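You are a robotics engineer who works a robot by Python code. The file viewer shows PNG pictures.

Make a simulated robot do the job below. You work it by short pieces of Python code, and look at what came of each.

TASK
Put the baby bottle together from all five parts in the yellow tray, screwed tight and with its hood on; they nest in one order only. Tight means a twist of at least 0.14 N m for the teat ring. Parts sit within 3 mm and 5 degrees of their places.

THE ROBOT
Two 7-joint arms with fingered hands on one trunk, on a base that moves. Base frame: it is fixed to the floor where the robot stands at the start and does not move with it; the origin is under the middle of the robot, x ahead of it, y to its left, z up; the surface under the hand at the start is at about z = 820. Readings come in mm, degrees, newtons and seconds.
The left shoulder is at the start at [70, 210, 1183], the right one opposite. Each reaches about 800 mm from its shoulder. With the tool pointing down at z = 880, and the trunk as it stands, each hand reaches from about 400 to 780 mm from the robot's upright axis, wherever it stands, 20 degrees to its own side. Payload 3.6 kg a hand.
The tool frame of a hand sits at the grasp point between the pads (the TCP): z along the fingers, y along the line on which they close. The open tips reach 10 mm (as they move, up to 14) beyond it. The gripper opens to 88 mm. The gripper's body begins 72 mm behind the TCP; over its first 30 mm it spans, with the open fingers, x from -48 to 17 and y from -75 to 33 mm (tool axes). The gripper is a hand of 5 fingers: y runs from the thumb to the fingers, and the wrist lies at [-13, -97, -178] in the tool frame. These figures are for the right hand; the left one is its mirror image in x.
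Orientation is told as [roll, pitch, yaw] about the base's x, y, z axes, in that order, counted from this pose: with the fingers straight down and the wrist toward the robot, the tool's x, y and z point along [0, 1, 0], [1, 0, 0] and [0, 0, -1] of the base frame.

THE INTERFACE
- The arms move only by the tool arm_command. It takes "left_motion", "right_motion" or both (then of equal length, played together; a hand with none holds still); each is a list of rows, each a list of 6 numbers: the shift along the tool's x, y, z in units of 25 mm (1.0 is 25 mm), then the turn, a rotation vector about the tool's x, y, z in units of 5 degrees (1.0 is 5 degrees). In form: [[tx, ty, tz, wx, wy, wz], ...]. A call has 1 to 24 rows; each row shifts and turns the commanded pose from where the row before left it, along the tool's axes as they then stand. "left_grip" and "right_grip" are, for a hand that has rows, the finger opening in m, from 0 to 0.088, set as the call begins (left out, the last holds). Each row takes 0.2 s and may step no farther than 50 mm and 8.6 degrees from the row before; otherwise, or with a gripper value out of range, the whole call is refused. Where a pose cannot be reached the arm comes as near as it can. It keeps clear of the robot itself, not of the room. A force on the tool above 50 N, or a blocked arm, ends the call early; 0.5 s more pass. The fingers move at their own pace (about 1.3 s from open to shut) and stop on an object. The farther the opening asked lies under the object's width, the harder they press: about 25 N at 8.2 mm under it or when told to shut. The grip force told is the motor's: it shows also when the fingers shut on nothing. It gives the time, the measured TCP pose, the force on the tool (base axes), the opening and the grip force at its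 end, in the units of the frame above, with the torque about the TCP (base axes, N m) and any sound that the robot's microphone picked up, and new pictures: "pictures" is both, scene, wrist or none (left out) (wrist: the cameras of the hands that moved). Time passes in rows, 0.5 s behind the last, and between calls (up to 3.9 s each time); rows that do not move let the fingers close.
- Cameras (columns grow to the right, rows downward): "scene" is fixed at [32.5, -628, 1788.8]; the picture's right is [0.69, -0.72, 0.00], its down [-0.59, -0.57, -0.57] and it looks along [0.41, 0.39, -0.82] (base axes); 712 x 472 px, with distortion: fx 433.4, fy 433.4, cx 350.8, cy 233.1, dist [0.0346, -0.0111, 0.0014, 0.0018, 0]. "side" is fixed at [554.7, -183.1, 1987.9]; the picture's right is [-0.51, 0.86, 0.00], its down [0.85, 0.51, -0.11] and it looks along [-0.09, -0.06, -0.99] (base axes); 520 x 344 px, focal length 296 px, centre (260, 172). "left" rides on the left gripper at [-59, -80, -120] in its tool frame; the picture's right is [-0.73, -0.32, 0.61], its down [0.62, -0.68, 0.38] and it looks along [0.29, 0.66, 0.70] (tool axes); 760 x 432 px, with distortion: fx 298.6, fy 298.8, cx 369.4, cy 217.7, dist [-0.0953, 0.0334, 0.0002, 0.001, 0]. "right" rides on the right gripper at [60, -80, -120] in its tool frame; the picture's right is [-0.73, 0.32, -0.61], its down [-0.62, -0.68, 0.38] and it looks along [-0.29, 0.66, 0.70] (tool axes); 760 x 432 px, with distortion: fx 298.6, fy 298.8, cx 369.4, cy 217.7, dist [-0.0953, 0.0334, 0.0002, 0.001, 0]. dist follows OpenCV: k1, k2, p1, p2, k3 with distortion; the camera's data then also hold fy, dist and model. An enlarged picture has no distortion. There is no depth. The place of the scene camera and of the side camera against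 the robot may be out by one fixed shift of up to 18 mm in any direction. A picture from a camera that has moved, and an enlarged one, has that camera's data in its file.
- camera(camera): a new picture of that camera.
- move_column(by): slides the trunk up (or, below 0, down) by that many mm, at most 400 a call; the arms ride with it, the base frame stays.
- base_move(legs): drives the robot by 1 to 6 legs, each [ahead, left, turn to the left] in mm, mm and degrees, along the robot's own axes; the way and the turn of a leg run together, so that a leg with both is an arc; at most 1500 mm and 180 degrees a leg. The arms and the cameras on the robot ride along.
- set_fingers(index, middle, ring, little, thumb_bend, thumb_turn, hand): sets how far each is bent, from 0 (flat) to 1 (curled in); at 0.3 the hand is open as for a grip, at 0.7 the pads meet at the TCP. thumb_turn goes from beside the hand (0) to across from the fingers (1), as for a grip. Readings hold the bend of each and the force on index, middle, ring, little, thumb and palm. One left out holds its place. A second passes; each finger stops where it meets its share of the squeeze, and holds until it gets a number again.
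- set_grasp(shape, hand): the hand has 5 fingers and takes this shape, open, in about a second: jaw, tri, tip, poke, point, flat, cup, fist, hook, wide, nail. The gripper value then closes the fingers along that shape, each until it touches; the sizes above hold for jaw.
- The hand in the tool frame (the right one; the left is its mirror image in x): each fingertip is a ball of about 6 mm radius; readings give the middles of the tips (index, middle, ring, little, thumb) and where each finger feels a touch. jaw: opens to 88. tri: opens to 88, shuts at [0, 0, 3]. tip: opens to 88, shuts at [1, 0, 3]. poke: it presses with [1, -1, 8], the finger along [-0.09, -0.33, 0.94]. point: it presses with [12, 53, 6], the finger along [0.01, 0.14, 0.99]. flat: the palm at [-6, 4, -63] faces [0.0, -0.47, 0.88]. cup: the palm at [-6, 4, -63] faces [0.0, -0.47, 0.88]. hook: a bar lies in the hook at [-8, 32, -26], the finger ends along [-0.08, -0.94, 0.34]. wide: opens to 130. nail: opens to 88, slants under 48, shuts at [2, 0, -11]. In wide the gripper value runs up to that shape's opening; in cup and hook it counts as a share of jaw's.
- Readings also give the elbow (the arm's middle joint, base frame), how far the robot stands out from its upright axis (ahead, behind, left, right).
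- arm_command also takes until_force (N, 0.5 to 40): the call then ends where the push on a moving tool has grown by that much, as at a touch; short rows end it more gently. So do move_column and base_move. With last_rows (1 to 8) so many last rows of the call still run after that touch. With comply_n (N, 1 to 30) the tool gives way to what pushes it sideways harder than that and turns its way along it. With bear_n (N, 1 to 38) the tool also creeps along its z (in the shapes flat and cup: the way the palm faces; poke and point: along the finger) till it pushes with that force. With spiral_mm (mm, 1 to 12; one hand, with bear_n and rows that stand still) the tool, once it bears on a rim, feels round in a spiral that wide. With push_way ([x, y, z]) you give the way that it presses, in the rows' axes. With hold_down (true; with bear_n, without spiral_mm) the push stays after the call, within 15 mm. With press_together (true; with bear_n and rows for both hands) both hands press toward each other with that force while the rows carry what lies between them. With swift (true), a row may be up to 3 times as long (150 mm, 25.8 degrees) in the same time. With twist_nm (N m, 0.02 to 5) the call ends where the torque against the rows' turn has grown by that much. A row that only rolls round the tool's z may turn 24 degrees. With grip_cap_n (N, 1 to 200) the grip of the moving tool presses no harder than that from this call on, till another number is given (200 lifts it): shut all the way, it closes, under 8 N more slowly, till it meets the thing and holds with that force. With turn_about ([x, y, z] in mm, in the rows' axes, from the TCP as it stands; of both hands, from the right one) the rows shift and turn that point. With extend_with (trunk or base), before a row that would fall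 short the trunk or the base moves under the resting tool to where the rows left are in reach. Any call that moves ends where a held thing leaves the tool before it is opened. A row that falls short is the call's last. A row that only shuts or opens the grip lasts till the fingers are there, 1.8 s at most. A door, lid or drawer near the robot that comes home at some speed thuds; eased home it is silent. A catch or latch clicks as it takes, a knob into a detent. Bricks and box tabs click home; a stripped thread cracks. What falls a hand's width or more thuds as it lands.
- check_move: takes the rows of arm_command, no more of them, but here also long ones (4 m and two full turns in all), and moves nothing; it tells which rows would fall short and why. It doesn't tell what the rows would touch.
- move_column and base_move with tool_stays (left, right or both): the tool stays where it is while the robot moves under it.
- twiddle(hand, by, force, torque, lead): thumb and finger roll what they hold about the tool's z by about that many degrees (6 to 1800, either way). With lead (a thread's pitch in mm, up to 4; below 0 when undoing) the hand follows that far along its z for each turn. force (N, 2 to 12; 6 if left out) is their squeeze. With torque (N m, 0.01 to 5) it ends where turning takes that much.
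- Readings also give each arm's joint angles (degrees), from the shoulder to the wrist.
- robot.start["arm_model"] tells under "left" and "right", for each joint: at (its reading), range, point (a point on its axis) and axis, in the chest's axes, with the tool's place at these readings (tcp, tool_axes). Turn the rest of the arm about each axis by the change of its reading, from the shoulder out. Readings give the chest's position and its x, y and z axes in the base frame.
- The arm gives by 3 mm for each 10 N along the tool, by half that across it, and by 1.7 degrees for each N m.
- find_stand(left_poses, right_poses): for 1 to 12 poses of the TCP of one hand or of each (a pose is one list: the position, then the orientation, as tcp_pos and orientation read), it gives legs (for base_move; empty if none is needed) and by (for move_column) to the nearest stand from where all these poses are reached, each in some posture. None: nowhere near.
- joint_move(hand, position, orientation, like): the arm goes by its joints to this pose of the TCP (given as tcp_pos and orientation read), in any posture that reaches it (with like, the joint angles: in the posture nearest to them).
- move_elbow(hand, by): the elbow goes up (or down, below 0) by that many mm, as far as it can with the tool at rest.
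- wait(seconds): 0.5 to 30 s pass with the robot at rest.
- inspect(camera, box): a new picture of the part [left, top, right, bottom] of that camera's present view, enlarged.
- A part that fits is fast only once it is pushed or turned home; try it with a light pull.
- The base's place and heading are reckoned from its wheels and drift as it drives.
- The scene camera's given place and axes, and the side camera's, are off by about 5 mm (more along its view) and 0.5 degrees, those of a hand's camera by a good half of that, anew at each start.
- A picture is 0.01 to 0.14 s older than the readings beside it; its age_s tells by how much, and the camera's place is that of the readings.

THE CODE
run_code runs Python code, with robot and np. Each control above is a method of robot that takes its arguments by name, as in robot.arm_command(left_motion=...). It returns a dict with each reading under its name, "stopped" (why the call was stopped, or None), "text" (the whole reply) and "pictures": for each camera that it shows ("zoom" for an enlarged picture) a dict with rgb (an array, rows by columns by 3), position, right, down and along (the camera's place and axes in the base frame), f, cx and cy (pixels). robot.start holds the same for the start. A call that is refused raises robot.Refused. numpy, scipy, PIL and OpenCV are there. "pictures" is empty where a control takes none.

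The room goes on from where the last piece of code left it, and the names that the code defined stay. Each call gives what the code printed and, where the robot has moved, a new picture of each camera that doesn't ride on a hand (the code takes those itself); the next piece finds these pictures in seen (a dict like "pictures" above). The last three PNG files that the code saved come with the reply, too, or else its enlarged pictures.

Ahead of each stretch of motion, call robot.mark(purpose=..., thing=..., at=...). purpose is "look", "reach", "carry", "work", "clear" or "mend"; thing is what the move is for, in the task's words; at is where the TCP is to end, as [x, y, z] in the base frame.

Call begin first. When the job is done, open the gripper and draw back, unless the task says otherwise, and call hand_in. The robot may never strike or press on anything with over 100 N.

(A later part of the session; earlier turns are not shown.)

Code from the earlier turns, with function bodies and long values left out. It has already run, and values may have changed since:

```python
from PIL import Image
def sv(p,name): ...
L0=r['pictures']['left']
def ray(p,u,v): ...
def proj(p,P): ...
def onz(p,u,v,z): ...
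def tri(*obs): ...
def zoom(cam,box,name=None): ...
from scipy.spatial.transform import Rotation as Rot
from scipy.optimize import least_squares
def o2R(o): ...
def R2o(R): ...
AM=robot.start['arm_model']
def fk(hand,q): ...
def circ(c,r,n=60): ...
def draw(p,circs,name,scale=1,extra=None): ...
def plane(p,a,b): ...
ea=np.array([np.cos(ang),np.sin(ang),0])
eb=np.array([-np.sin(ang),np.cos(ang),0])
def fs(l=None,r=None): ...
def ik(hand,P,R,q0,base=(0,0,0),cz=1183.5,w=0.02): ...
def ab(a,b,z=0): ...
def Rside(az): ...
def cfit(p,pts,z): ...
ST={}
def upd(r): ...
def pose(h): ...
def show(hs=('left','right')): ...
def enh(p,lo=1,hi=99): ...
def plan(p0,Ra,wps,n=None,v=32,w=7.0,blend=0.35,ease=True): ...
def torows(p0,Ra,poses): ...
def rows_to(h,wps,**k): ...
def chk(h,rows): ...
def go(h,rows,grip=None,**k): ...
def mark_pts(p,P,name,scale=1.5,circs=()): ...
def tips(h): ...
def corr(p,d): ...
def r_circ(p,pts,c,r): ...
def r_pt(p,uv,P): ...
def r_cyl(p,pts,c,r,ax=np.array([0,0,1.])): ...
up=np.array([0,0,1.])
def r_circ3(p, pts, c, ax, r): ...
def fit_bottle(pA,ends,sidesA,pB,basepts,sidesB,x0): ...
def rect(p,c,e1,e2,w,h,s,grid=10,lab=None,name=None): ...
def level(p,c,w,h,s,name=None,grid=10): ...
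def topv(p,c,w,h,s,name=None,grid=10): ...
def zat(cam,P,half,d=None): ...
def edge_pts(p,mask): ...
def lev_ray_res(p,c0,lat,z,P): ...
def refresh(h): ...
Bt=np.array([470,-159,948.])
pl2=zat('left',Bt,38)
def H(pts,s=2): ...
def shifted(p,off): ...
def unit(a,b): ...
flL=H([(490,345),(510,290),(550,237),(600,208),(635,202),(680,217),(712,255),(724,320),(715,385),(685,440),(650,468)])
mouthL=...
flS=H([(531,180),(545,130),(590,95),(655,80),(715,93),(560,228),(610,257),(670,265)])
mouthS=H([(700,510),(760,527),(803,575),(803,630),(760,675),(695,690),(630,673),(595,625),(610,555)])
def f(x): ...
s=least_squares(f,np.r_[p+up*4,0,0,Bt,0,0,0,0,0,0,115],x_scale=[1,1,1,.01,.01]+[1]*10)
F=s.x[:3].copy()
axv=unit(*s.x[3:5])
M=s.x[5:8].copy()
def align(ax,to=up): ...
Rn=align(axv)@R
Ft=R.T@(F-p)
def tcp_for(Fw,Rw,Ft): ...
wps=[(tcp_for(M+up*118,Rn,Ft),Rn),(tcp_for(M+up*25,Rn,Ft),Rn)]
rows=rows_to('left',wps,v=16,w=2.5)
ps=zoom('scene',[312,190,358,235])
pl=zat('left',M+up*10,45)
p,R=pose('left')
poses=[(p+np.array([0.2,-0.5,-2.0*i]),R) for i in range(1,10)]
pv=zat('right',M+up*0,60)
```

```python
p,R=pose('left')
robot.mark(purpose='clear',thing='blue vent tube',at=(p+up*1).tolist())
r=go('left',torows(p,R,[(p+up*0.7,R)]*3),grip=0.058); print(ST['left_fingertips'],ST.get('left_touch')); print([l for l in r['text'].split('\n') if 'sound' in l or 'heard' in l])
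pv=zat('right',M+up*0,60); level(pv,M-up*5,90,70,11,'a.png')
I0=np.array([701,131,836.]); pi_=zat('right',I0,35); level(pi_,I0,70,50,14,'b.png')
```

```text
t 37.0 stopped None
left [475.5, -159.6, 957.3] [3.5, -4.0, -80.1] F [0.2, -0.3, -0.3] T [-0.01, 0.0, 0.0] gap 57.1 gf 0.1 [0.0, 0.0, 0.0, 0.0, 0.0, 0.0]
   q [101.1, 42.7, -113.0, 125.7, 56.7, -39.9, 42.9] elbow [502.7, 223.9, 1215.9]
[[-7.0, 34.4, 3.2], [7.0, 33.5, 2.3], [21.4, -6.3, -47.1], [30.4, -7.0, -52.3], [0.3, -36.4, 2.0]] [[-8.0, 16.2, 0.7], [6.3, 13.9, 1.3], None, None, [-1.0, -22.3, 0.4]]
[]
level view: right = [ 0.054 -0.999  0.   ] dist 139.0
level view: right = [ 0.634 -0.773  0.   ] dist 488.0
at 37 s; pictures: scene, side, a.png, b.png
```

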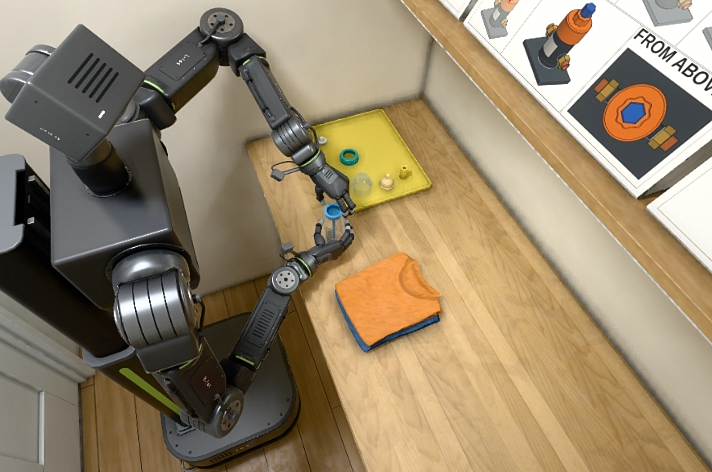

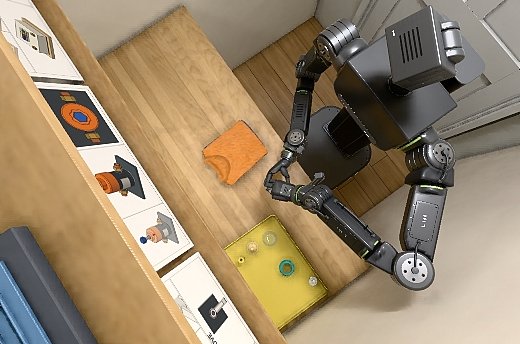

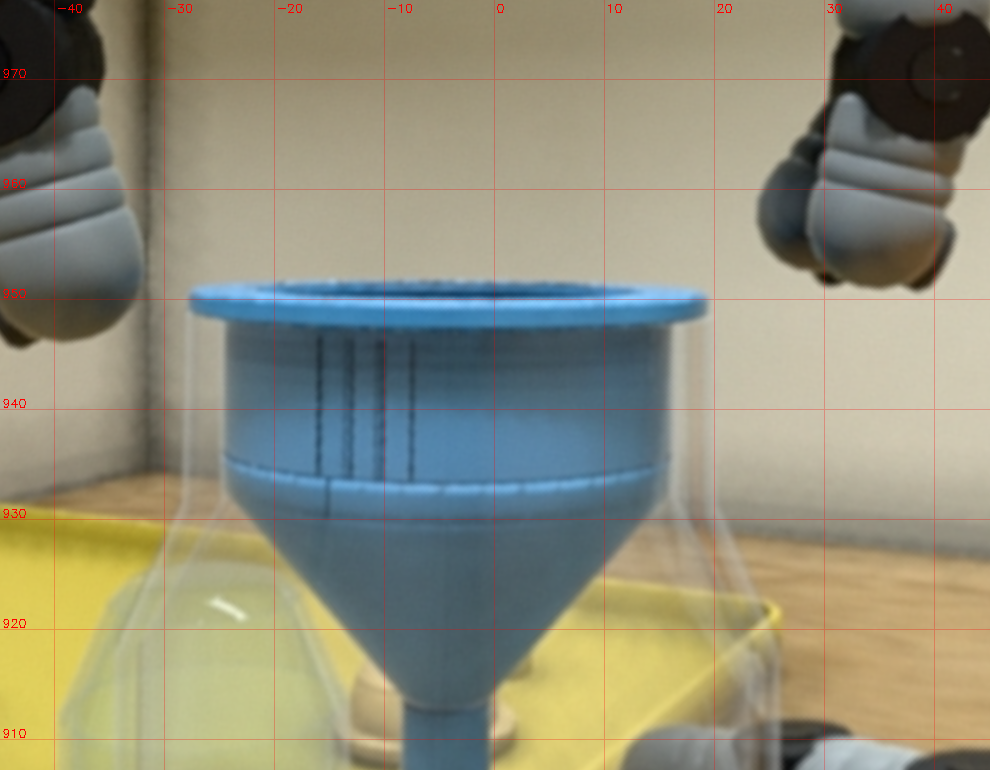

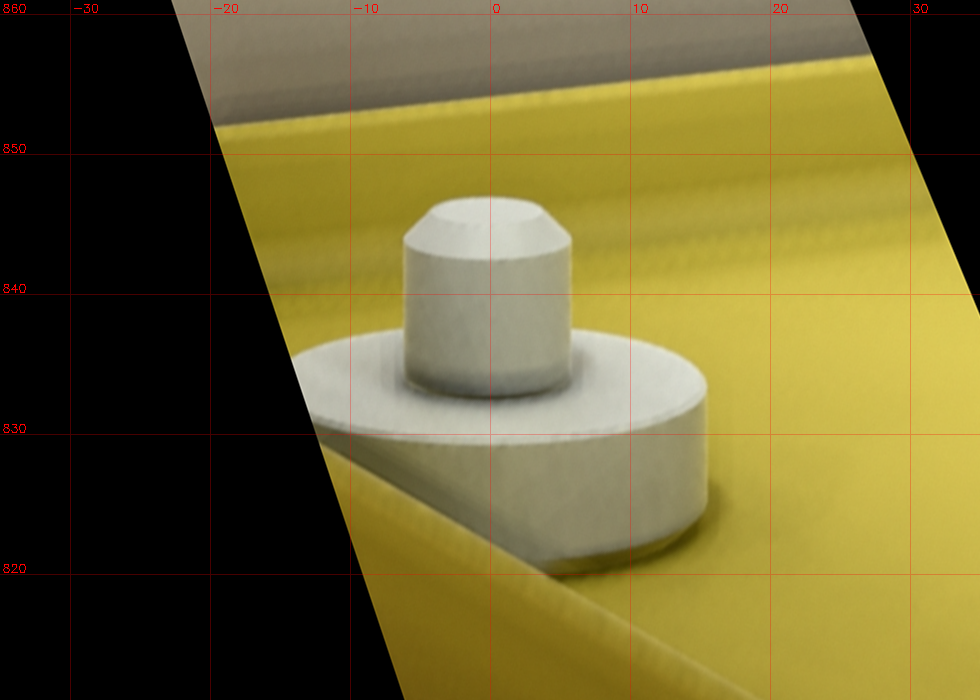

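```python
def tochest(P,R):
    C=np.array(ST['chest axes']).T; return C.T@(np.array(P)-np.array(ST['chest position'])),C.T@R
def jac(h,q):
    p,R,_=fk(h,q); J=np.zeros((6,7))
    for i in range(7):
        q2=q.copy(); q2[i]+=1e-3; p2,R2,_=fk(h,q2); J[:3,i]=(p2-p)/1e-3; J[3:,i]=np.degrees(Rot.from_matrix(R2@R.T).as_rotvec())/1e-3
    return p,R,J
def sim(h,q0,poses,W=np.ones(7),k=0.0,qn=None,sub=3):
    q=np.array(q0,float); out=[]; rg=np.array(AM[h]['range'])
    if qn is None: qn=rg.mean(1)
    for P,Rw in poses:
        Pl,Rl=tochest(P,Rw)
        for it in range(sub):
            p,R,J=jac(h,q); e=np.r_[Pl-p,np.degrees(Rot.from_matrix(Rl@R.T).as_rotvec())]/(1 if it==sub-1 else 1.5)
            Jp=(J/W).T@np.linalg.inv((J/W)@J.T); g=-(q-qn)/((rg[:,1]-rg[:,0])/200)**2
            q=q+Jp@e+k/sub*(np.eye(7)-Jp@J)@g
        out.append(q.copy())
    return np.array(out)
def links(h,q):
    C=np.array(ST['chest axes']).T; return fk(h,q)[2]@C.T+np.array(ST['chest position'])
def line(p0,o0,p1,o1,n): return plan(np.array(p0,float),o2R(o0),[(np.array(p1,float),o2R(o1))],n=n)
cases=[([131.2,8.1,-99.5,94.5,93.5,-80.9,85.8],line([457,-271,1198],[0,0,-24],[764.3,-145.9,969.1],[0,0,-58],16),[92.7,29.3,-102.9,56.8,104.3,-44.7,-9.9]),
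([88.8,27.4,-102.6,52.5,105.2,-42.3,-13.3],line([769,-146,942],[0,0,-58],[470.8,-157.7,1073.4],[0,0,-80],18),[115.8,42.7,-105.4,122.0,91.8,-47.9,26.7]),
([115.8,42.7,-105.4,122.0,91.8,-47.9,26.7],line([470.8,-157.7,1073.4],[0,0,-80],[474.5,-160.7,968.7],[3.4,-4,-80],10),[103.2,42.8,-113.0,126.2,59.1,-40.1,42.3])]
for k in [0,0.01,0.03]:
    for q0,ps_,q1 in cases: print(k,(sim('left',q0,ps_,k=k)[-1]-q1).round(1))
print([ (onz(L0,*p,821)@eb).round() for p in [(337,362),(339,403),(347,156)]],[ (onz(L0,*p,821)@ea).round() for p in [(337,362),(339,403),(347,156)]])
```

```text
0 [-1.2 -0.8  2.  -1.6 -1.1 -1.2 -0.7]
0 [-0.5 -0.3  0.7 -0.1 -0.6 -0.9  0.4]
0 [-0.4 -0.6  0.3 -0.6  0.1 -0.2  0.1]
0.01 [-2.4 -0.6  4.6 -1.6 -3.3 -2.2 -0.4]
0.01 [-4.9  0.4  5.8 -0.1 -2.4 -4.4  0.4]
0.01 [-2.2 -0.1  2.4 -0.6  0.3 -1.5 -1. ]
0.03 [-4.5 -0.4  9.2 -1.6 -7.2 -4.1  0. ]
0.03 [-12.    1.   13.8  -0.1  -5.   -9.8   0.2]
0.03 [-5.6  0.8  6.2 -0.6  0.5 -3.9 -3.1]
[np.float64(501.0), np.float64(491.0), np.float64(499.0)] [np.float64(440.0), np.float64(364.0), np.float64(985.0)]
at 37 s; pictures: none, as the robot has not moved
```

```python
def report(h,poses,q0=None,every=False):
    qs=sim(h,ST[h+'_joint angles'] if q0 is None else q0,poses); L=np.array([links(h,q) for q in qs]); rg=np.array(AM[h]['range'])
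    mg=np.minimum(qs-rg[:,0],rg[:,1]-qs)
    print('elbow max b',(L[:,3]@eb).max().round(),'wrist max b',(L[:,5]@eb).max().round(),'elbow end z',L[-1,3,2].round(),'min margin',mg.min(0).round(),'q end',qs[-1].round())
    return qs
p,R=pose('left')
I0=np.array([701,131,844.])
for yaw in [-50,-35,-24,-10,5,20]:
    Ri=o2R([0,0,yaw]); print(yaw,end=' ')
    poses=plan(p,R,[(p+up*30,R),(I0+up*90+(p-I0)*[.15,.15,0],Ri),(I0,Ri)],blend=.7)
    report('left',poses)
```

```text
-50 elbow max b 513.0 wrist max b 460.0 elbow end z 1169.0 min margin [ 62.  65.  23.  18.  58.  41. 130.] q end [  92.   70. -122.   88.  106.  -23.  -20.]
-35 elbow max b 513.0 wrist max b 437.0 elbow end z 1173.0 min margin [ 64.  65.  21.  17.  93.  39. 130.] q end [  95.   71. -126.   94.   71.  -23.   26.]
-24 elbow max b 512.0 wrist max b 419.0 elbow end z 1170.0 min margin [ 65.  65.  24.  16. 101.  34. 117.] q end [  93.   71. -123.   97.   54.  -30.   52.]
-10 elbow max b 507.0 wrist max b 395.0 elbow end z 1167.0 min margin [ 65.  65.  27.  15. 101.  24.  98.] q end [  91.   70. -120.  100.   43.  -41.   73.]
5 elbow max b 500.0 wrist max b 371.0 elbow end z 1164.0 min margin [ 65.  65.  29.  14. 101.  13.  82.] q end [  89.   67. -118.  101.   40.  -53.   89.]
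20 elbow max b 488.0 wrist max b 348.0 elbow end z 1161.0 min margin [ 65.  65.  30.  13. 101.   3.  69.] q end [  88.   63. -117.  100.   42.  -64.  103.]
at 37 s; pictures: none, as the robot has not moved
```

```python
def selfmotion(h,q,P,Rw,step=2.0,n=200):
    rg=np.array(AM[h]['range']); out={}
    Pl,Rl=tochest(P,Rw)
    for sg in (1,-1):
        qq=np.array(q,float); prev=None
        for i in range(n):
            p,R,J=jac(h,qq); nv=np.linalg.svd(J)[2][-1]
            if prev is None: nv=nv*np.sign(nv[2])*sg
            elif nv@prev<0: nv=-nv
            prev=nv; e=np.r_[Pl-p,np.degrees(Rot.from_matrix(Rl@R.T).as_rotvec())]
            qq=qq+np.linalg.pinv(J)@e+nv*step
            if (np.minimum(qq-rg[:,0],rg[:,1]-qq)<0).any(): break
            out[sg*(i+1)]=qq.copy()
    return [out[k] for k in sorted(out)]
rgL=np.array(AM['left']['range'])
def desc(q,h='left'):
    L=links(h,q); rg=np.array(AM[h]['range']); return f"elbow a{L[3]@ea:.0f} b{L[3]@eb:.0f} z{L[3,2]:.0f} wrist b{L[5]@eb:.0f} margin {np.minimum(q-rg[:,0],rg[:,1]-q).min():.0f} q {q.round()}"
for yaw in [-35,-15]:
    Ri=o2R([0,0,yaw]); poses=plan(p,R,[(p+up*30,R),(I0+up*90+(p-I0)*[.15,.15,0],Ri),(I0,Ri)],blend=.7)
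    q=sim('left',ST['left_joint angles'],poses)[-1]
    print('yaw',yaw)
    for qq in selfmotion('left',q,I0,Ri)[::9]: print('  ',desc(qq))
print('here')
for qq in selfmotion('left',ST['left_joint angles'],p,R)[::9]: print('  ',desc(qq))
```

```text
yaw -35
   elbow a271 b497 z1203 wrist b437 margin 1 q [ 109.   65. -146.   94.   71.  -16.   34.]
   elbow a258 b504 z1183 wrist b437 margin 14 q [ 100.   69. -133.   94.   71.  -21.   28.]
   elbow a247 b508 z1164 wrist b437 margin 29 q [  89.   72. -118.   94.   71.  -26.   25.]
   elbow a240 b510 z1149 wrist b437 margin 43 q [  78.   73. -104.   94.   70.  -29.   22.]
   elbow a233 b511 z1135 wrist b437 margin 49 q [ 67.  74. -91.  94.  69. -32.  20.]
   elbow a227 b510 z1121 wrist b437 margin 46 q [ 56.  73. -77.  94.  68. -35.  17.]
   elbow a222 b509 z1105 wrist b437 margin 43 q [ 45.  72. -63.  94.  66. -38.  15.]
   elbow a216 b505 z1087 wrist b437 margin 39 q [ 35.  70. -50.  94.  65. -42.  12.]
   elbow a210 b498 z1064 wrist b437 margin 34 q [ 26.  66. -36.  94.  62. -47.   9.]
   elbow a204 b486 z1035 wrist b437 margin 28 q [ 18.  60. -23.  94.  59. -53.   5.]
   elbow a202 b464 z1002 wrist b437 margin 21 q [ 14.  53. -11.  94.  55. -60.  -1.]
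   elbow a205 b435 z968 wrist b437 margin 13 q [ 13.  43.  -1.  94.  49. -68.  -8.]
   elbow a214 b398 z941 wrist b437 margin 6 q [ 13.  34.   8.  94.  42. -75. -15.]
yaw -15
   elbow a279 b492 z1207 wrist b404 margin 0 q [ 109.   63. -147.   99.   43.  -30.   80.]
   elbow a266 b500 z1186 wrist b404 margin 13 q [ 101.   68. -134.   99.   45.  -34.   72.]
   elbow a254 b505 z1166 wrist b404 margin 27 q [  90.   70. -120.   99.   46.  -37.   66.]
   elbow a246 b508 z1150 wrist b404 margin 41 q [  79.   72. -106.   99.   46.  -40.   61.]
   elbow a239 b508 z1134 wrist b404 margin 38 q [ 68.  72. -93.  99.  46. -43.  58.]
   elbow a233 b508 z1119 wrist b404 margin 36 q [ 57.  72. -79.  99.  46. -45.  54.]
   elbow a226 b506 z1103 wrist b404 margin 33 q [ 47.  71. -66.  99.  45. -48.  51.]
   elbow a220 b503 z1084 wrist b404 margin 30 q [ 36.  69. -52.  99.  44. -51.  47.]
   elbow a213 b496 z1061 wrist b404 margin 26 q [ 27.  65. -39.  99.  43. -55.  42.]
   elbow a206 b483 z1032 wrist b404 margin 22 q [ 19.  60. -26.  99.  41. -59.  35.]
   elbow a202 b461 z997 wrist b404 margin 16 q [ 14.  52. -14.  99.  37. -65.  28.]
   elbow a202 b430 z963 wrist b404 margin 11 q [ 12.  43.  -4.  99.  33. -70.  19.]
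   elbow a209 b392 z935 wrist b404 margin 5 q [ 12.  33.   5.  99.  27. -76.  10.]
   elbow a221 b349 z914 wrist b404 margin 1 q [ 14.  23.  13.  99.  21. -80.  -0.]
here
   elbow a369 b324 z1345 wrist b141 margin 0 q [ 129.   22. -147.  125.   23.  -17.   97.]
   elbow a371 b340 z1331 wrist b141 margin 4 q [ 127.   25. -143.  125.   33.  -19.   84.]
   elbow a372 b359 z1311 wrist b141 margin 9 q [ 123.   30. -138.  125.   43.  -22.   71.]
   elbow a373 b380 z1283 wrist b141 margin 15 q [ 117.   34. -132.  125.   50.  -27.   59.]
   elbow a373 b399 z1249 wrist b141 margin 19 q [ 109.   39. -122.  125.   55.  -34.   50.]
   elbow a370 b414 z1207 wrist b141 margin 19 q [  99.   43. -111.  125.   57.  -41.   41.]
   elbow a365 b421 z1170 wrist b141 margin 19 q [ 89.  45. -99. 125.  58. -48.  35.]
   elbow a359 b422 z1132 wrist b141 margin 19 q [ 78.  45. -87. 125.  57. -55.  30.]
   elbow a352 b418 z1095 wrist b141 margin 19 q [ 67.  44. -75. 125.  56. -61.  25.]
   elbow a343 b408 z1057 wrist b141 margin 13 q [ 57.  41. -64. 125.  55. -68.  20.]
   elbow a332 b390 z1018 wrist b141 margin 5 q [ 48.  37. -53. 125.  52. -76.  14.]
at 37 s; pictures: none, as the robot has not moved
```

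```python
import copy
ST0=copy.deepcopy({k:v for k,v in ST.items()})
pR,RR=pose('right'); pL,RL=pose('left')
Rg=np.array([708,20,832.]); Tt=np.array([712,-131,862.]); Hd=np.array([646,-92,848.])
for dz in [130,170,205]:
    ST.update(copy.deepcopy(ST0)); print('== dz',dz)
    q=np.array(ST0['right_joint angles'])
    qs=sim('right',q,[(pR-up*d,RR) for d in np.linspace(0,dz,15)])
    ST['chest position']=(np.array(ST0['chest position'])+up*dz).tolist()
    print('right',desc(qs[-1],'right'))
    p=pL+up*dz; R=RL; q=np.array(ST0['left_joint angles'])
    def leg(p,R,q,P,yaw,nm):
        Rn=o2R([0,0,yaw]); zt=max(p[2],P[2])+30
        poses=plan(p,R,[(np.r_[p[:2],max(p[2]+10,900)],R),(np.r_[P[:2],P[2]+50],Rn),(P,Rn)],blend=.7); print(nm,end=' '); qs=report('left',poses,q); return P,Rn,qs[-1]
    Mm=M+up*10
    for P,yaw,nm in [(I0,-30,'insert'),(Mm,-80,'bottle'),(Tt,-40,'teat'),(Mm,-80,'bottle'),(Rg,-24,'ring'),(Mm,0,'bottle0')]:
        p,R,q=leg(p,R,q,P,yaw,nm)
    qs=sim('left',q,[(p,o2R([0,0,y])) for y in np.arange(0,-161,-10)])
    print('  screw margins',[int(np.minimum(x-rgL[:,0],rgL[:,1]-x).min()) for x in qs],'elbow b',[int(links('left',x)[3]@eb) for x in qs][::3])
ST.update(copy.deepcopy(ST0))
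```

```text
== dz 130
right elbow a148 b-258 z1010 wrist b-62 margin 39 q [  0.  16. -51.  83.  67.  29.  37.]
insert elbow max b 496.0 wrist max b 429.0 elbow end z 1231.0 min margin [ 68.  66.  26.  18. 105.  41. 112.] q end [  68.   59. -116.   76.   40.  -12.   60.]
bottle elbow max b 492.0 wrist max b 429.0 elbow end z 1273.0 min margin [ 78.  59.  25.  26. 114.  47. 113.] q end [  85.   36. -118.  112.   44.  -33.   46.]
teat elbow max b 390.0 wrist max b 211.0 elbow end z 1210.0 min margin [ 84.  46.  29.  31. 102.  48. 121.] q end [  73.   23. -116.   56.   62.  -21.   46.]
bottle elbow max b 394.0 wrist max b 211.0 elbow end z 1273.0 min margin [ 78.  47.  29.  29. 102.  47. 121.] q end [  85.   36. -118.  112.   44.  -33.   46.]
ring elbow max b 445.0 wrist max b 321.0 elbow end z 1199.0 min margin [ 84.  59.  29.  31. 119.  47.  98.] q end [  65.   44. -109.   71.   33.  -26.   74.]
bottle0 elbow max b 446.0 wrist max b 321.0 elbow end z 1195.0 min margin [ 97.  44.  37.  28. 127. -21.  53.] q end [  68.   21. -101.  111.   32.  -99.  119.]
  screw margins [-18, -11, -3, 4, 12, 21, 27, 29, 23, 15, 1, -11, -17, -20, -22, -23, -24] elbow b [305, 348, 378, 360, 223, 173]
== dz 170
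right elbow a169 b-247 z1050 wrist b-62 margin 37 q [  5.  14. -57.  70.  61.  36.  48.]
insert elbow max b 490.0 wrist max b 429.0 elbow end z 1241.0 min margin [ 68.  66.  28.  18. 105.  41. 108.] q end [  61.   54. -112.   67.   35.   -8.   64.]
bottle elbow max b 482.0 wrist max b 429.0 elbow end z 1288.0 min margin [ 84.  57.  27.  30. 121.  49. 108.] q end [  80.   34. -119.  107.   38.  -30.   48.]
teat elbow max b 381.0 wrist max b 211.0 elbow end z 1222.0 min margin [ 89.  41.  28.  36.  92.  51. 119.] q end [  68.   18. -119.   44.   72.  -16.   38.]
bottle elbow max b 385.0 wrist max b 211.0 elbow end z 1290.0 min margin [ 83.  42.  27.  33.  96.  50. 118.] q end [  80.   34. -120.  107.   37.  -30.   49.]
ring elbow max b 432.0 wrist max b 321.0 elbow end z 1212.0 min margin [ 88.  57.  27.  36. 126.  50.  97.] q end [  59.   39. -107.   62.   31.  -21.   75.]
bottle0 elbow max b 433.0 wrist max b 321.0 elbow end z 1202.0 min margin [103.  43.  39.  32. 131. -19.  55.] q end [  61.   20. -100.  106.   25.  -96.  117.]
  screw margins [-15, -8, -1, 6, 15, 24, 32, 28, 23, 14, 3, -5, -11, -15, -17, -19, -20] elbow b [303, 345, 372, 351, 246, 192]
== dz 205
right elbow a188 b-227 z1086 wrist b-62 margin 33 q [  9.  10. -62.  57.  57.  43.  57.]
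insert elbow max b 485.0 wrist max b 429.0 elbow end z 1248.0 min margin [ 68.  66.  29.  18. 105.  41. 105.] q end [  55.   49. -110.   57.   32.   -4.   67.]
bottle elbow max b 471.0 wrist max b 429.0 elbow end z 1300.0 min margin [ 88.  55.  27.  35. 126.  51. 105.] q end [  75.   32. -119.  102.   33.  -27.   50.]
teat elbow max b 371.0 wrist max b 211.0 elbow end z 1219.0 min margin [ 94.  33.  24.  24.  67.  53. 117.] q end [  59.   10. -112.   26.   97.  -14.    5.]
bottle elbow max b 368.0 wrist max b 211.0 elbow end z 1316.0 min margin [ 84.  36.  17.  31.  74.  55. 109.] q end [  79.   30. -125.  102.   29.  -25.   59.]
ring elbow max b 416.0 wrist max b 321.0 elbow end z 1226.0 min margin [ 90.  54.  22.  41. 134.  54.  92.] q end [  57.   33. -112.   50.   29.  -15.   80.]
bottle0 elbow max b 419.0 wrist max b 321.0 elbow end z 1224.0 min margin [105.  42.  35.  36. 135. -14.  54.] q end [  59.   19. -103.  101.   22.  -92.  118.]
  screw margins [-11, -4, 2, 10, 18, 27, 28, 24, 19, 12, 4, -1, -5, -8, -10, -11, -12] elbow b [297, 336, 359, 336, 265, 215]
at 37 s; pictures: none, as the robot has not moved
```

```python
def trial(dz,da,db,dh,yawI,verbose=False):
    ST.update(copy.deepcopy(ST0))
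    c0=np.array(ST0['chest position']); C0=np.array(ST0['chest axes']).T
    q=np.array(ST0['right_joint angles']); 
    for s in np.linspace(0,1,12):
        ST['chest position']=(c0+s*(up*dz+ea*da+eb*db)).tolist(); ST['chest axes']=(Rot.from_euler('z',s*dh,degrees=True).as_matrix()@C0).T.tolist()
        q=sim('right',q,[(pR,RR)])[-1]
    dsc=desc(q,'right')
    q=np.array(ST0['left_joint angles']); p,R,_=fk('left',q); C=np.array(ST['chest axes']).T; p=C@p+ST['chest position']; R=C@R
    Ri=o2R([0,0,yawI])
    poses=plan(p,R,[(I0+up*60+(p-I0)*[.3,.3,0],Ri),(I0+up*20,Ri),(I0,Ri)],blend=.7)
    qs=sim('left',q,poses); L=np.array([links('left',x) for x in qs])
    print(f'dz{dz} da{da} db{db} dh{dh} yaw{yawI}: max b',(L[:,3]@eb).max().round(),desc(qs[-1])); 
    if verbose: print((L[:,3]@eb).round(),'\n   right',dsc)
    ST.update(copy.deepcopy(ST0))
for a in [(205,0,0,0,-30),(205,0,0,0,0),(205,0,0,0,20),(0,0,-120,0,-10),(0,0,-180,0,-10),(120,0,-100,0,-10),(0,-100,0,0,-10),(120,-80,0,0,-10),(0,0,0,-25,-10),(0,0,0,20,-10)]: trial(*a,verbose=True)
```

```text
dz205 da0 db0 dh0 yaw-30: max b 468.0 elbow a308 b435 z1250 wrist b429 margin 35 q [  56.   48. -112.   57.   21.   -3.   79.]
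[417. 426. 437. 447. 454. 460. 464. 467. 468. 468. 466. 464. 462. 460.
 457. 451. 442. 435.] 
   right elbow a188 b-227 z1086 wrist b-62 margin 33 q [  9.  10. -62.  57.  57.  43.  57.]
dz205 da0 db0 dh0 yaw0: max b 457.0 elbow a311 b430 z1246 wrist b379 margin 39 q [  55.   47. -108.   64.   19.  -30.  104.]
[417. 426. 436. 444. 450. 454. 456. 457. 456. 454. 450. 447. 445. 445.
 445. 443. 436. 430.] 
   right elbow a188 b-227 z1086 wrist b-62 margin 33 q [  9.  10. -62.  57.  57.  43.  57.]
dz205 da0 db0 dh0 yaw20: max b 447.0 elbow a321 b414 z1238 wrist b348 margin 36 q [  55.   43. -106.   63.   27.  -45.  113.]
[416. 423. 431. 437. 442. 445. 447. 447. 447. 446. 443. 440. 436. 431.
 427. 425. 427. 428. 427. 420. 414.] 
   right elbow a188 b-227 z1086 wrist b-62 margin 33 q [  9.  10. -62.  57.  57.  43.  57.]
dz0 da0 db-120 dh0 yaw-10: max b 400.0 elbow a234 b394 z1166 wrist b395 margin 26 q [  90.   75. -121.   82.   67.  -27.   41.]
[300. 313. 331. 346. 359. 369. 377. 384. 389. 392. 395. 396. 398. 399.
 400. 399. 398. 395. 394.] 
   right elbow a137 b-283 z875 wrist b-62 margin 21 q [ -2.  -2. -49.  98. 109.  26. -25.]
dz0 da0 db-180 dh0 yaw-10: max b 343.0 elbow a240 b331 z1162 wrist b395 margin 26 q [  88.   73. -121.   68.   93.  -23.   13.]
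[240. 255. 274. 290. 303. 314. 323. 330. 335. 338. 340. 342. 342. 343.
 343. 342. 340. 337. 333. 331.] 
   right elbow a149 b-294 z885 wrist b-62 margin 12 q [  1. -11. -52.  87.  99.  28. -18.]
dz120 da0 db-100 dh0 yaw-10: max b 398.0 elbow a285 b381 z1231 wrist b395 margin 25 q [  72.   61. -122.   67.   45.  -13.   71.]
[319. 331. 346. 359. 370. 379. 386. 391. 394. 396. 397. 397. 397. 398.
 397. 395. 391. 384. 381.] 
   right elbow a163 b-279 z996 wrist b-62 margin 24 q [  3.   1. -54.  73.  69.  31.  27.]
dz0 da-100 db0 dh0 yaw-10: max b 468.0 elbow a233 b453 z1152 wrist b395 margin 33 q [  85.   53. -114.   73.   61.  -36.   57.]
[418. 427. 438. 448. 455. 460. 464. 467. 468. 468. 466. 466. 467. 465.
 460. 456. 453.] 
   right elbow a106 b-253 z889 wrist b-62 margin 35 q [ 11.  14. -42.  97. 129.  19. -23.]
dz120 da-80 db0 dh0 yaw-10: max b 459.0 elbow a265 b423 z1208 wrist b395 margin 32 q [  70.   45. -115.   59.   50.  -23.   69.]
[418. 426. 437. 445. 452. 456. 459. 459. 459. 456. 453. 451. 449. 445.
 437. 429. 423.] 
   right elbow a127 b-239 z1006 wrist b-62 margin 35 q [ 11.  12. -50.  72.  66.  24.  43.]
dz0 da0 db0 dh-25 yaw-10: max b 483.0 elbow a249 b482 z1166 wrist b395 margin 27 q [  89.  113. -120.  111.   39.  -38.   67.]
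[254. 272. 298. 322. 345. 366. 386. 404. 420. 433. 444. 454. 461. 466.
 470. 476. 479. 481. 482. 483. 482. 482.] 
   right elbow a98 b-244 z883 wrist b-62 margin 29 q [ 12.   6. -64.  97. 133.  17. -31.]
dz0 da0 db0 dh20 yaw-10: max b 500.0 elbow a237 b478 z1146 wrist b395 margin 35 q [  85.   37. -112.   81.   54.  -40.   62.]
[496. 498. 499. 500. 500. 499. 496. 493. 490. 488. 484. 480. 478.] 
   right elbow a141 b-287 z906 wrist b-62 margin 21 q [-24.  21. -24. 123. 106.  26. -10.]
at 37 s; pictures: none, as the robot has not moved
```

```python
def full(dz,da,db,dh):
    ST.update(copy.deepcopy(ST0)); print('==',dz,da,db,dh)
    c0=np.array(ST0['chest position']); C0=np.array(ST0['chest axes']).T
    qr=np.array(ST0['right_joint angles']); q=np.array(ST0['left_joint angles']); p=pL+up*45; R=RL
    for s in np.linspace(0,1,12):
        ST['chest position']=(c0+s*(up*dz+ea*da+eb*db)).tolist(); ST['chest axes']=(Rot.from_euler('z',s*dh,degrees=True).as_matrix()@C0).T.tolist()
        qr=sim('right',qr,[(pR,RR)])[-1]; q=sim('left',q,[(p,R)])[-1]
    print('right',desc(qr,'right'))
    def leg(p,R,q,P,yaw,nm):
        Rn=o2R([0,0,yaw])
        poses=plan(p,R,[(np.r_[p[:2],max(p[2]+10,900)],R),(np.r_[P[:2],P[2]+50],Rn),(P,Rn)],blend=.7); print(nm,end=' '); qs=report('left',poses,q); return P,Rn,qs[-1]
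    Mm=M+up*10
    for P,yaw,nm in [(I0,-20,'insert'),(Mm,-80,'bottle'),(Tt,-45,'teat'),(Mm,-80,'bottle'),(Rg,-24,'ring'),(Mm,-24,'bottle')]:
        p,R,q=leg(p,R,q,P,yaw,nm)
    for ys in [np.arange(-24,-165,-10),np.arange(-24,30,10)]:
        qs=sim('left',q,[(p,o2R([0,0,y])) for y in ys]); mg=np.minimum(qs-rgL[:,0],rgL[:,1]-qs)
        print('  screw',[(int(y),int(m.min()),int(m.argmin()+1)) for y,m in zip(ys,mg)],'elbow b',[int(links('left',x)[3]@eb) for x in qs][::3])
    ST.update(copy.deepcopy(ST0))
full(0,0,-115,0); full(0,-40,-110,0); full(60,0,-110,0); full(0,-70,-80,0)
```

```text
== 0 0 -115 0
right elbow a136 b-283 z875 wrist b-62 margin 22 q [ -2.  -1. -49.  99. 110.  26. -25.]
insert elbow max b 411.0 wrist max b 412.0 elbow end z 1173.0 min margin [ 56.  64.  19.  16.  78.  40. 155.] q end [  96.   74. -128.   80.   86.  -22.   17.]
bottle elbow max b 410.0 wrist max b 412.0 elbow end z 1218.0 min margin [ 57.  65.  19.  19.  73.  38. 154.] q end [ 108.   61. -120.  125.   83.  -37.    9.]
teat elbow max b 367.0 wrist max b 219.0 elbow end z 1166.0 min margin [ 61.  67.  27.  20.  70.  43. 161.] q end [  90.   44. -118.   71.   94.  -27.    8.]
bottle elbow max b 368.0 wrist max b 219.0 elbow end z 1218.0 min margin [ 58.  67.  27.  19.  70.  40. 161.] q end [ 108.   61. -120.  125.   83.  -37.    9.]
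ring elbow max b 388.0 wrist max b 321.0 elbow end z 1166.0 min margin [ 61.  78.  22.  19.  79.  43. 133.] q end [  91.   61. -125.   81.   70.  -24.   39.]
bottle elbow max b 387.0 wrist max b 321.0 elbow end z 1222.0 min margin [59. 74. 22.  8. 92.  8. 77.] q end [ 105.   51. -117.  135.   47.  -72.   95.]
  screw [(-24, 8, 6), (-34, 8, 4), (-44, 9, 4), (-54, 11, 4), (-64, 14, 4), (-74, 17, 4), (-84, 20, 3), (-94, 22, 3), (-104, 27, 3), (-114, 30, 3), (-124, 27, 6), (-134, 20, 6), (-144, 13, 6), (-154, 7, 6), (-164, 1, 6)] elbow b [331, 359, 360, 350, 321]
  screw [(-24, 8, 6), (-14, 0, 6), (-4, -6, 6), (6, -12, 6), (16, -17, 6), (26, -22, 6)] elbow b [331, 287]
== 0 -40 -110 0
right elbow a129 b-277 z877 wrist b-62 margin 21 q [  4.  -2. -47.  94. 114.  24. -25.]
insert elbow max b 404.0 wrist max b 412.0 elbow end z 1165.0 min margin [ 59.  72.  23.  25.  68.  42. 158.] q end [  91.   66. -124.   70.   96.  -22.   10.]
bottle elbow max b 403.0 wrist max b 412.0 elbow end z 1220.0 min margin [ 59.  73.  23.  28.  68.  39. 157.] q end [ 106.   56. -118.  115.   90.  -36.    2.]
teat elbow max b 354.0 wrist max b 219.0 elbow end z 1147.0 min margin [ 63.  59.  29.  29.  58.  44. 166.] q end [  85.   36. -112.   55.  106.  -30.   -6.]
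bottle elbow max b 355.0 wrist max b 219.0 elbow end z 1220.0 min margin [ 60.  60.  29.  28.  59.  40. 167.] q end [ 106.   56. -118.  115.   90.  -36.    2.]
ring elbow max b 375.0 wrist max b 321.0 elbow end z 1159.0 min margin [ 63.  76.  24.  29.  72.  44. 143.] q end [  89.   53. -123.   69.   83.  -23.   28.]
bottle elbow max b 372.0 wrist max b 321.0 elbow end z 1232.0 min margin [58. 70. 23. 17. 81. 13. 80.] q end [ 107.   47. -118.  127.   50.  -67.   92.]
  screw [(-24, 13, 6), (-34, 17, 4), (-44, 18, 4), (-54, 20, 4), (-64, 21, 3), (-74, 19, 3), (-84, 21, 3), (-94, 26, 3), (-104, 31, 3), (-114, 30, 6), (-124, 23, 6), (-134, 16, 6), (-144, 9, 6), (-154, 2, 6), (-164, -3, 6)] elbow b [320, 345, 346, 335, 302]
  screw [(-24, 13, 6), (-14, 6, 6), (-4, 0, 6), (6, -6, 6), (16, -12, 6), (26, -16, 6)] elbow b [320, 278]
== 60 0 -110 0
right elbow a134 b-276 z935 wrist b-62 margin 21 q [ -3.  -2. -47.  87.  83.  23.   3.]
insert elbow max b 411.0 wrist max b 412.0 elbow end z 1211.0 min margin [ 63.  68.  17.  17.  77.  48. 149.] q end [  86.   67. -130.   73.   87.  -12.   20.]
bottle elbow max b 410.0 wrist max b 412.0 elbow end z 1258.0 min margin [ 63.  69.  17.  20.  78.  46. 148.] q end [ 101.   57. -124.  122.   71.  -30.   16.]
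teat elbow max b 361.0 wrist max b 219.0 elbow end z 1191.0 min margin [ 68.  62.  23.  22.  68.  51. 156.] q end [  82.   39. -118.   64.   96.  -21.    5.]
bottle elbow max b 364.0 wrist max b 219.0 elbow end z 1260.0 min margin [ 63.  63.  22.  21.  69.  48. 156.] q end [ 101.   57. -125.  122.   71.  -29.   16.]
ring elbow max b 384.0 wrist max b 321.0 elbow end z 1194.0 min margin [ 68.  79.  22.  22.  91.  51. 126.] q end [  81.   56. -123.   73.   63.  -17.   46.]
bottle elbow max b 385.0 wrist max b 321.0 elbow end z 1232.0 min margin [73. 72. 24. 10. 99.  7. 75.] q end [  91.   49. -115.  132.   35.  -73.   97.]
  screw [(-24, 8, 6), (-34, 12, 4), (-44, 13, 4), (-54, 15, 4), (-64, 17, 4), (-74, 16, 3), (-84, 9, 3), (-94, 9, 3), (-104, 18, 3), (-114, 24, 3), (-124, 27, 3), (-134, 27, 6), (-144, 20, 6), (-154, 14, 6), (-164, 7, 6)] elbow b [330, 356, 343, 342, 314]
  screw [(-24, 8, 6), (-14, 0, 6), (-4, -7, 6), (6, -14, 6), (16, -20, 6), (26, -25, 6)] elbow b [330, 289]
== 0 -70 -80 0
right elbow a121 b-269 z880 wrist b-62 margin 25 q [  8.   2. -45.  93. 120.  23. -25.]
insert elbow max b 418.0 wrist max b 412.0 elbow end z 1161.0 min margin [ 61.  74.  25.  32.  72.  44. 153.] q end [  89.   60. -122.   67.   92.  -24.   16.]
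bottle elbow max b 417.0 wrist max b 412.0 elbow end z 1220.0 min margin [ 62.  71.  25.  35.  67.  40. 152.] q end [ 103.   48. -115.  108.   92.  -36.    3.]
teat elbow max b 355.0 wrist max b 219.0 elbow end z 1130.0 min margin [ 66.  49.  32.  36.  55.  44. 160.] q end [  82.   26. -107.   40.  109.  -34.  -12.]
bottle elbow max b 357.0 wrist max b 219.0 elbow end z 1220.0 min margin [ 63.  50.  31.  36.  56.  41. 161.] q end [ 103.   48. -116.  108.   92.  -36.    3.]
ring elbow max b 380.0 wrist max b 321.0 elbow end z 1151.0 min margin [ 66.  69.  26.  36.  71.  44. 142.] q end [  87.   46. -121.   63.   85.  -24.   28.]
bottle elbow max b 375.0 wrist max b 321.0 elbow end z 1239.0 min margin [59. 62. 24. 25. 79. 15. 79.] q end [ 106.   39. -118.  118.   53.  -65.   93.]
  screw [(-24, 16, 6), (-34, 23, 6), (-44, 26, 4), (-54, 24, 3), (-64, 22, 3), (-74, 21, 3), (-84, 24, 3), (-94, 30, 3), (-104, 35, 3), (-114, 29, 6), (-124, 21, 6), (-134, 14, 6), (-144, 6, 6), (-154, 0, 6), (-164, -7, 6)] elbow b [316, 343, 347, 336, 297]
  screw [(-24, 16, 6), (-14, 8, 6), (-4, 2, 6), (6, -3, 6), (16, -9, 6), (26, -14, 6)] elbow b [316, 273]
at 37 s; pictures: none, as the robot has not moved
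```

```python
p,R=pose('left')
W=ab(570,130,1000); Rw=o2R([0,0,-62])
poses=plan(p,R,[(p+up*40,R),(W,Rw)],v=22,blend=.7); report('left',poses)
robot.mark(purpose='clear',thing='blue vent tube',at=W.tolist())
r=go('left',torows(p,R,poses),grip=0.058)
pre_scene=zoom('scene',[312,195,358,240])
robot.mark(purpose='reach',thing='grey vent insert',at=I0.tolist())
r=upd(robot.base_move(legs=[[-50,-105,0]],tool_stays='both')); show(); print(ST['robot x, y, heading'],ST['chest position'])
pv=zat('right',M+up*0,60); level(pv,M-up*5,90,70,11,'a.png')
post_scene=zoom('scene',[312,195,358,240]); Image.fromarray(np.hstack([pre_scene['rgb'],post_scene['rgb']])).save('b.png')
```

```text
elbow max b 437.0 wrist max b 199.0 elbow end z 1241.0 min margin [ 61.  65.  33.  18.  87.  37. 130.] q end [ 109.   49. -114.  114.   77.  -44.   35.]
t 39.1 stopped None
left [574.2, -116.3, 999.7] [-0.3, -0.1, -62.0] F [-0.5, -1.4, -0.1] T [-0.02, -0.01, 0.01] gap 57.1 gf 0.1 [0.1, 0.0, 0.1, 0.1, 0.0, 0.0]
   q [108.2, 49.0, -113.1, 114.2, 76.8, -44.2, 34.8] elbow [489.4, 258.2, 1240.3]
t 42.2 stopped None
left [574.5, -113.7, 997.7] [-0.3, 0.0, -61.8] F [-0.1, -0.3, 0.5] T [-0.01, -0.01, -0.02] gap 57.1 gf 0.1 [0.0, 0.0, 0.0, 0.0, 0.0, 0.1]
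   q [105.6, 57.5, -111.6, 99.6, 95.1, -43.5, 3.1] elbow [387.0, 220.7, 1220.5]
right [475.6, -155.6, 893.1] [87.5, -0.1, -52.0] F [-1.1, -1.8, 3.2] T [-0.1, -0.04, -0.04] gap 50.3 gf 12.7 [6.5, 3.5, 1.6, 1.6, 12.8, 0.0]
   q [5.6, -1.2, -47.1, 92.8, 114.7, 24.2, -24.0] elbow [5.9, -304.2, 879.7]
[-32.8, -90.6, -24.1] [-27.8, -87.8, 1182.6]
level view: right = [ 0.049 -0.999  0.   ] dist 138.0
at 42 s; pictures: scene, side, a.png, b.png
```

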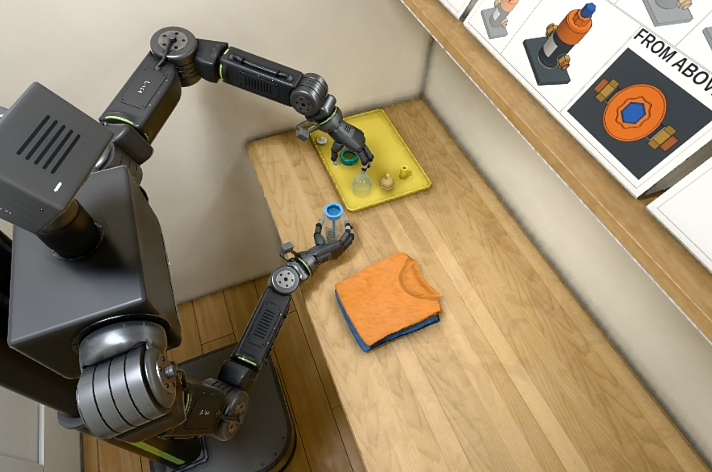

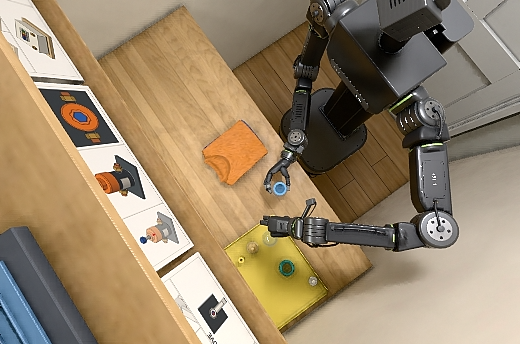

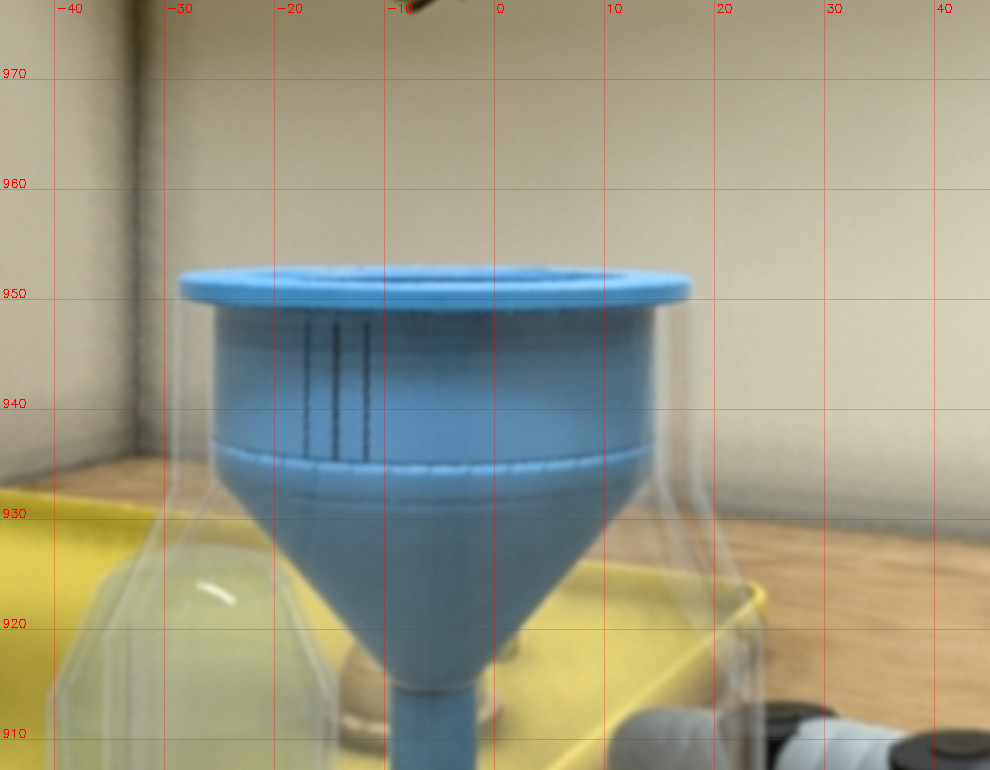

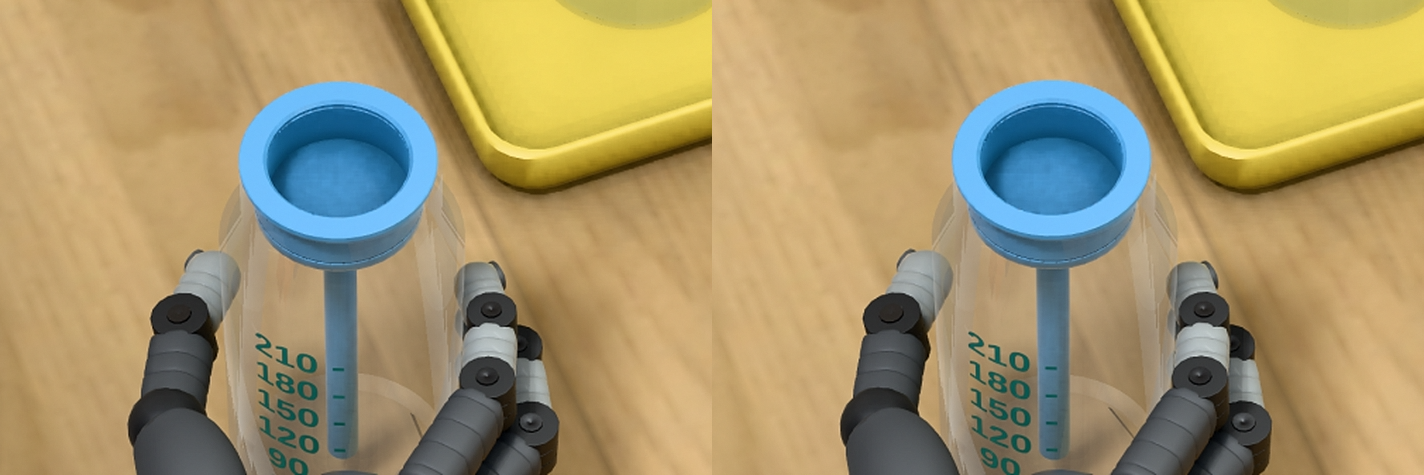

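```python
p,R=pose('left')
I0=np.array([703,130,844.]); Ri=o2R([0,0,-32])
poses=plan(p,R,[(I0+up*80+(p-I0)*[.12,.12,0],Ri),(I0+up*26,Ri)],v=26,blend=.8); report('left',poses)
rows=torows(p,R,poses); chk('left',rows)
robot.mark(purpose='reach',thing='grey vent insert',at=I0.tolist())
r=go('left',rows,grip=0.030,grip_cap_n=8); print(ST['left_fingertips']); print(tips('left').round(1))
pl=zat('left',I0+up*5,50); Image.fromarray(pl['rgb']).resize((1520,864),Image.BICUBIC).save('a.png')
pv=zat('right',I0+up*12,40); level(pv,I0+up*12,70,70,12,'b.png')
ps=zoom('scene',[300,118,345,158]); Image.fromarray(ps['rgb']).resize((1424,950),Image.BICUBIC).save('c.png')
```

```text
elbow max b 399.0 wrist max b 432.0 elbow end z 1160.0 min margin [ 65.  78.  31.  45.  52.  38. 152.] q end [  86.   66. -112.   65.  112.  -30.  -20.]
15 rows, max step 24.3 2.9
every row is in reach
left fingertips at the last pose, as now bent (base frame): [[730.0, 105.0, 869.0], [737.0, 117.0, 869.0], [710.0, 151.0, 918.0], [713.0, 159.0, 924.0], [673.0, 149.0, 869.0]]
t 46.5 stopped None
left [702.9, 130.6, 872.9] [-0.1, 0.1, -32.1] F [0.5, 0.2, 0.5] T [-0.02, 0.0, 0.03] gap 31.2 gf 0.1 [0.0, 0.0, 0.1, 0.0, 0.0, 0.0]
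   q [85.6, 66.2, -110.5, 64.8, 111.9, -31.2, -19.7] elbow [363.5, 260.4, 1160.8]
[[-7.5, 20.4, 3.2], [7.2, 21.0, 2.8], [20.5, -6.2, -48.0], [30.4, -7.0, -52.3], [0.4, -22.2, 2.2]]
[[716.2 113.4 869.7]
 [724.5 125.5 870.1]
 [708.7 151.3 920.9]
 [713.3 160.1 925.2]
 [684.3 142.7 870.7]]
level view: right = [ 0.632 -0.775  0.   ] dist 483.0
at 47 s; pictures: scene, side, a.png, b.png, c.png
```

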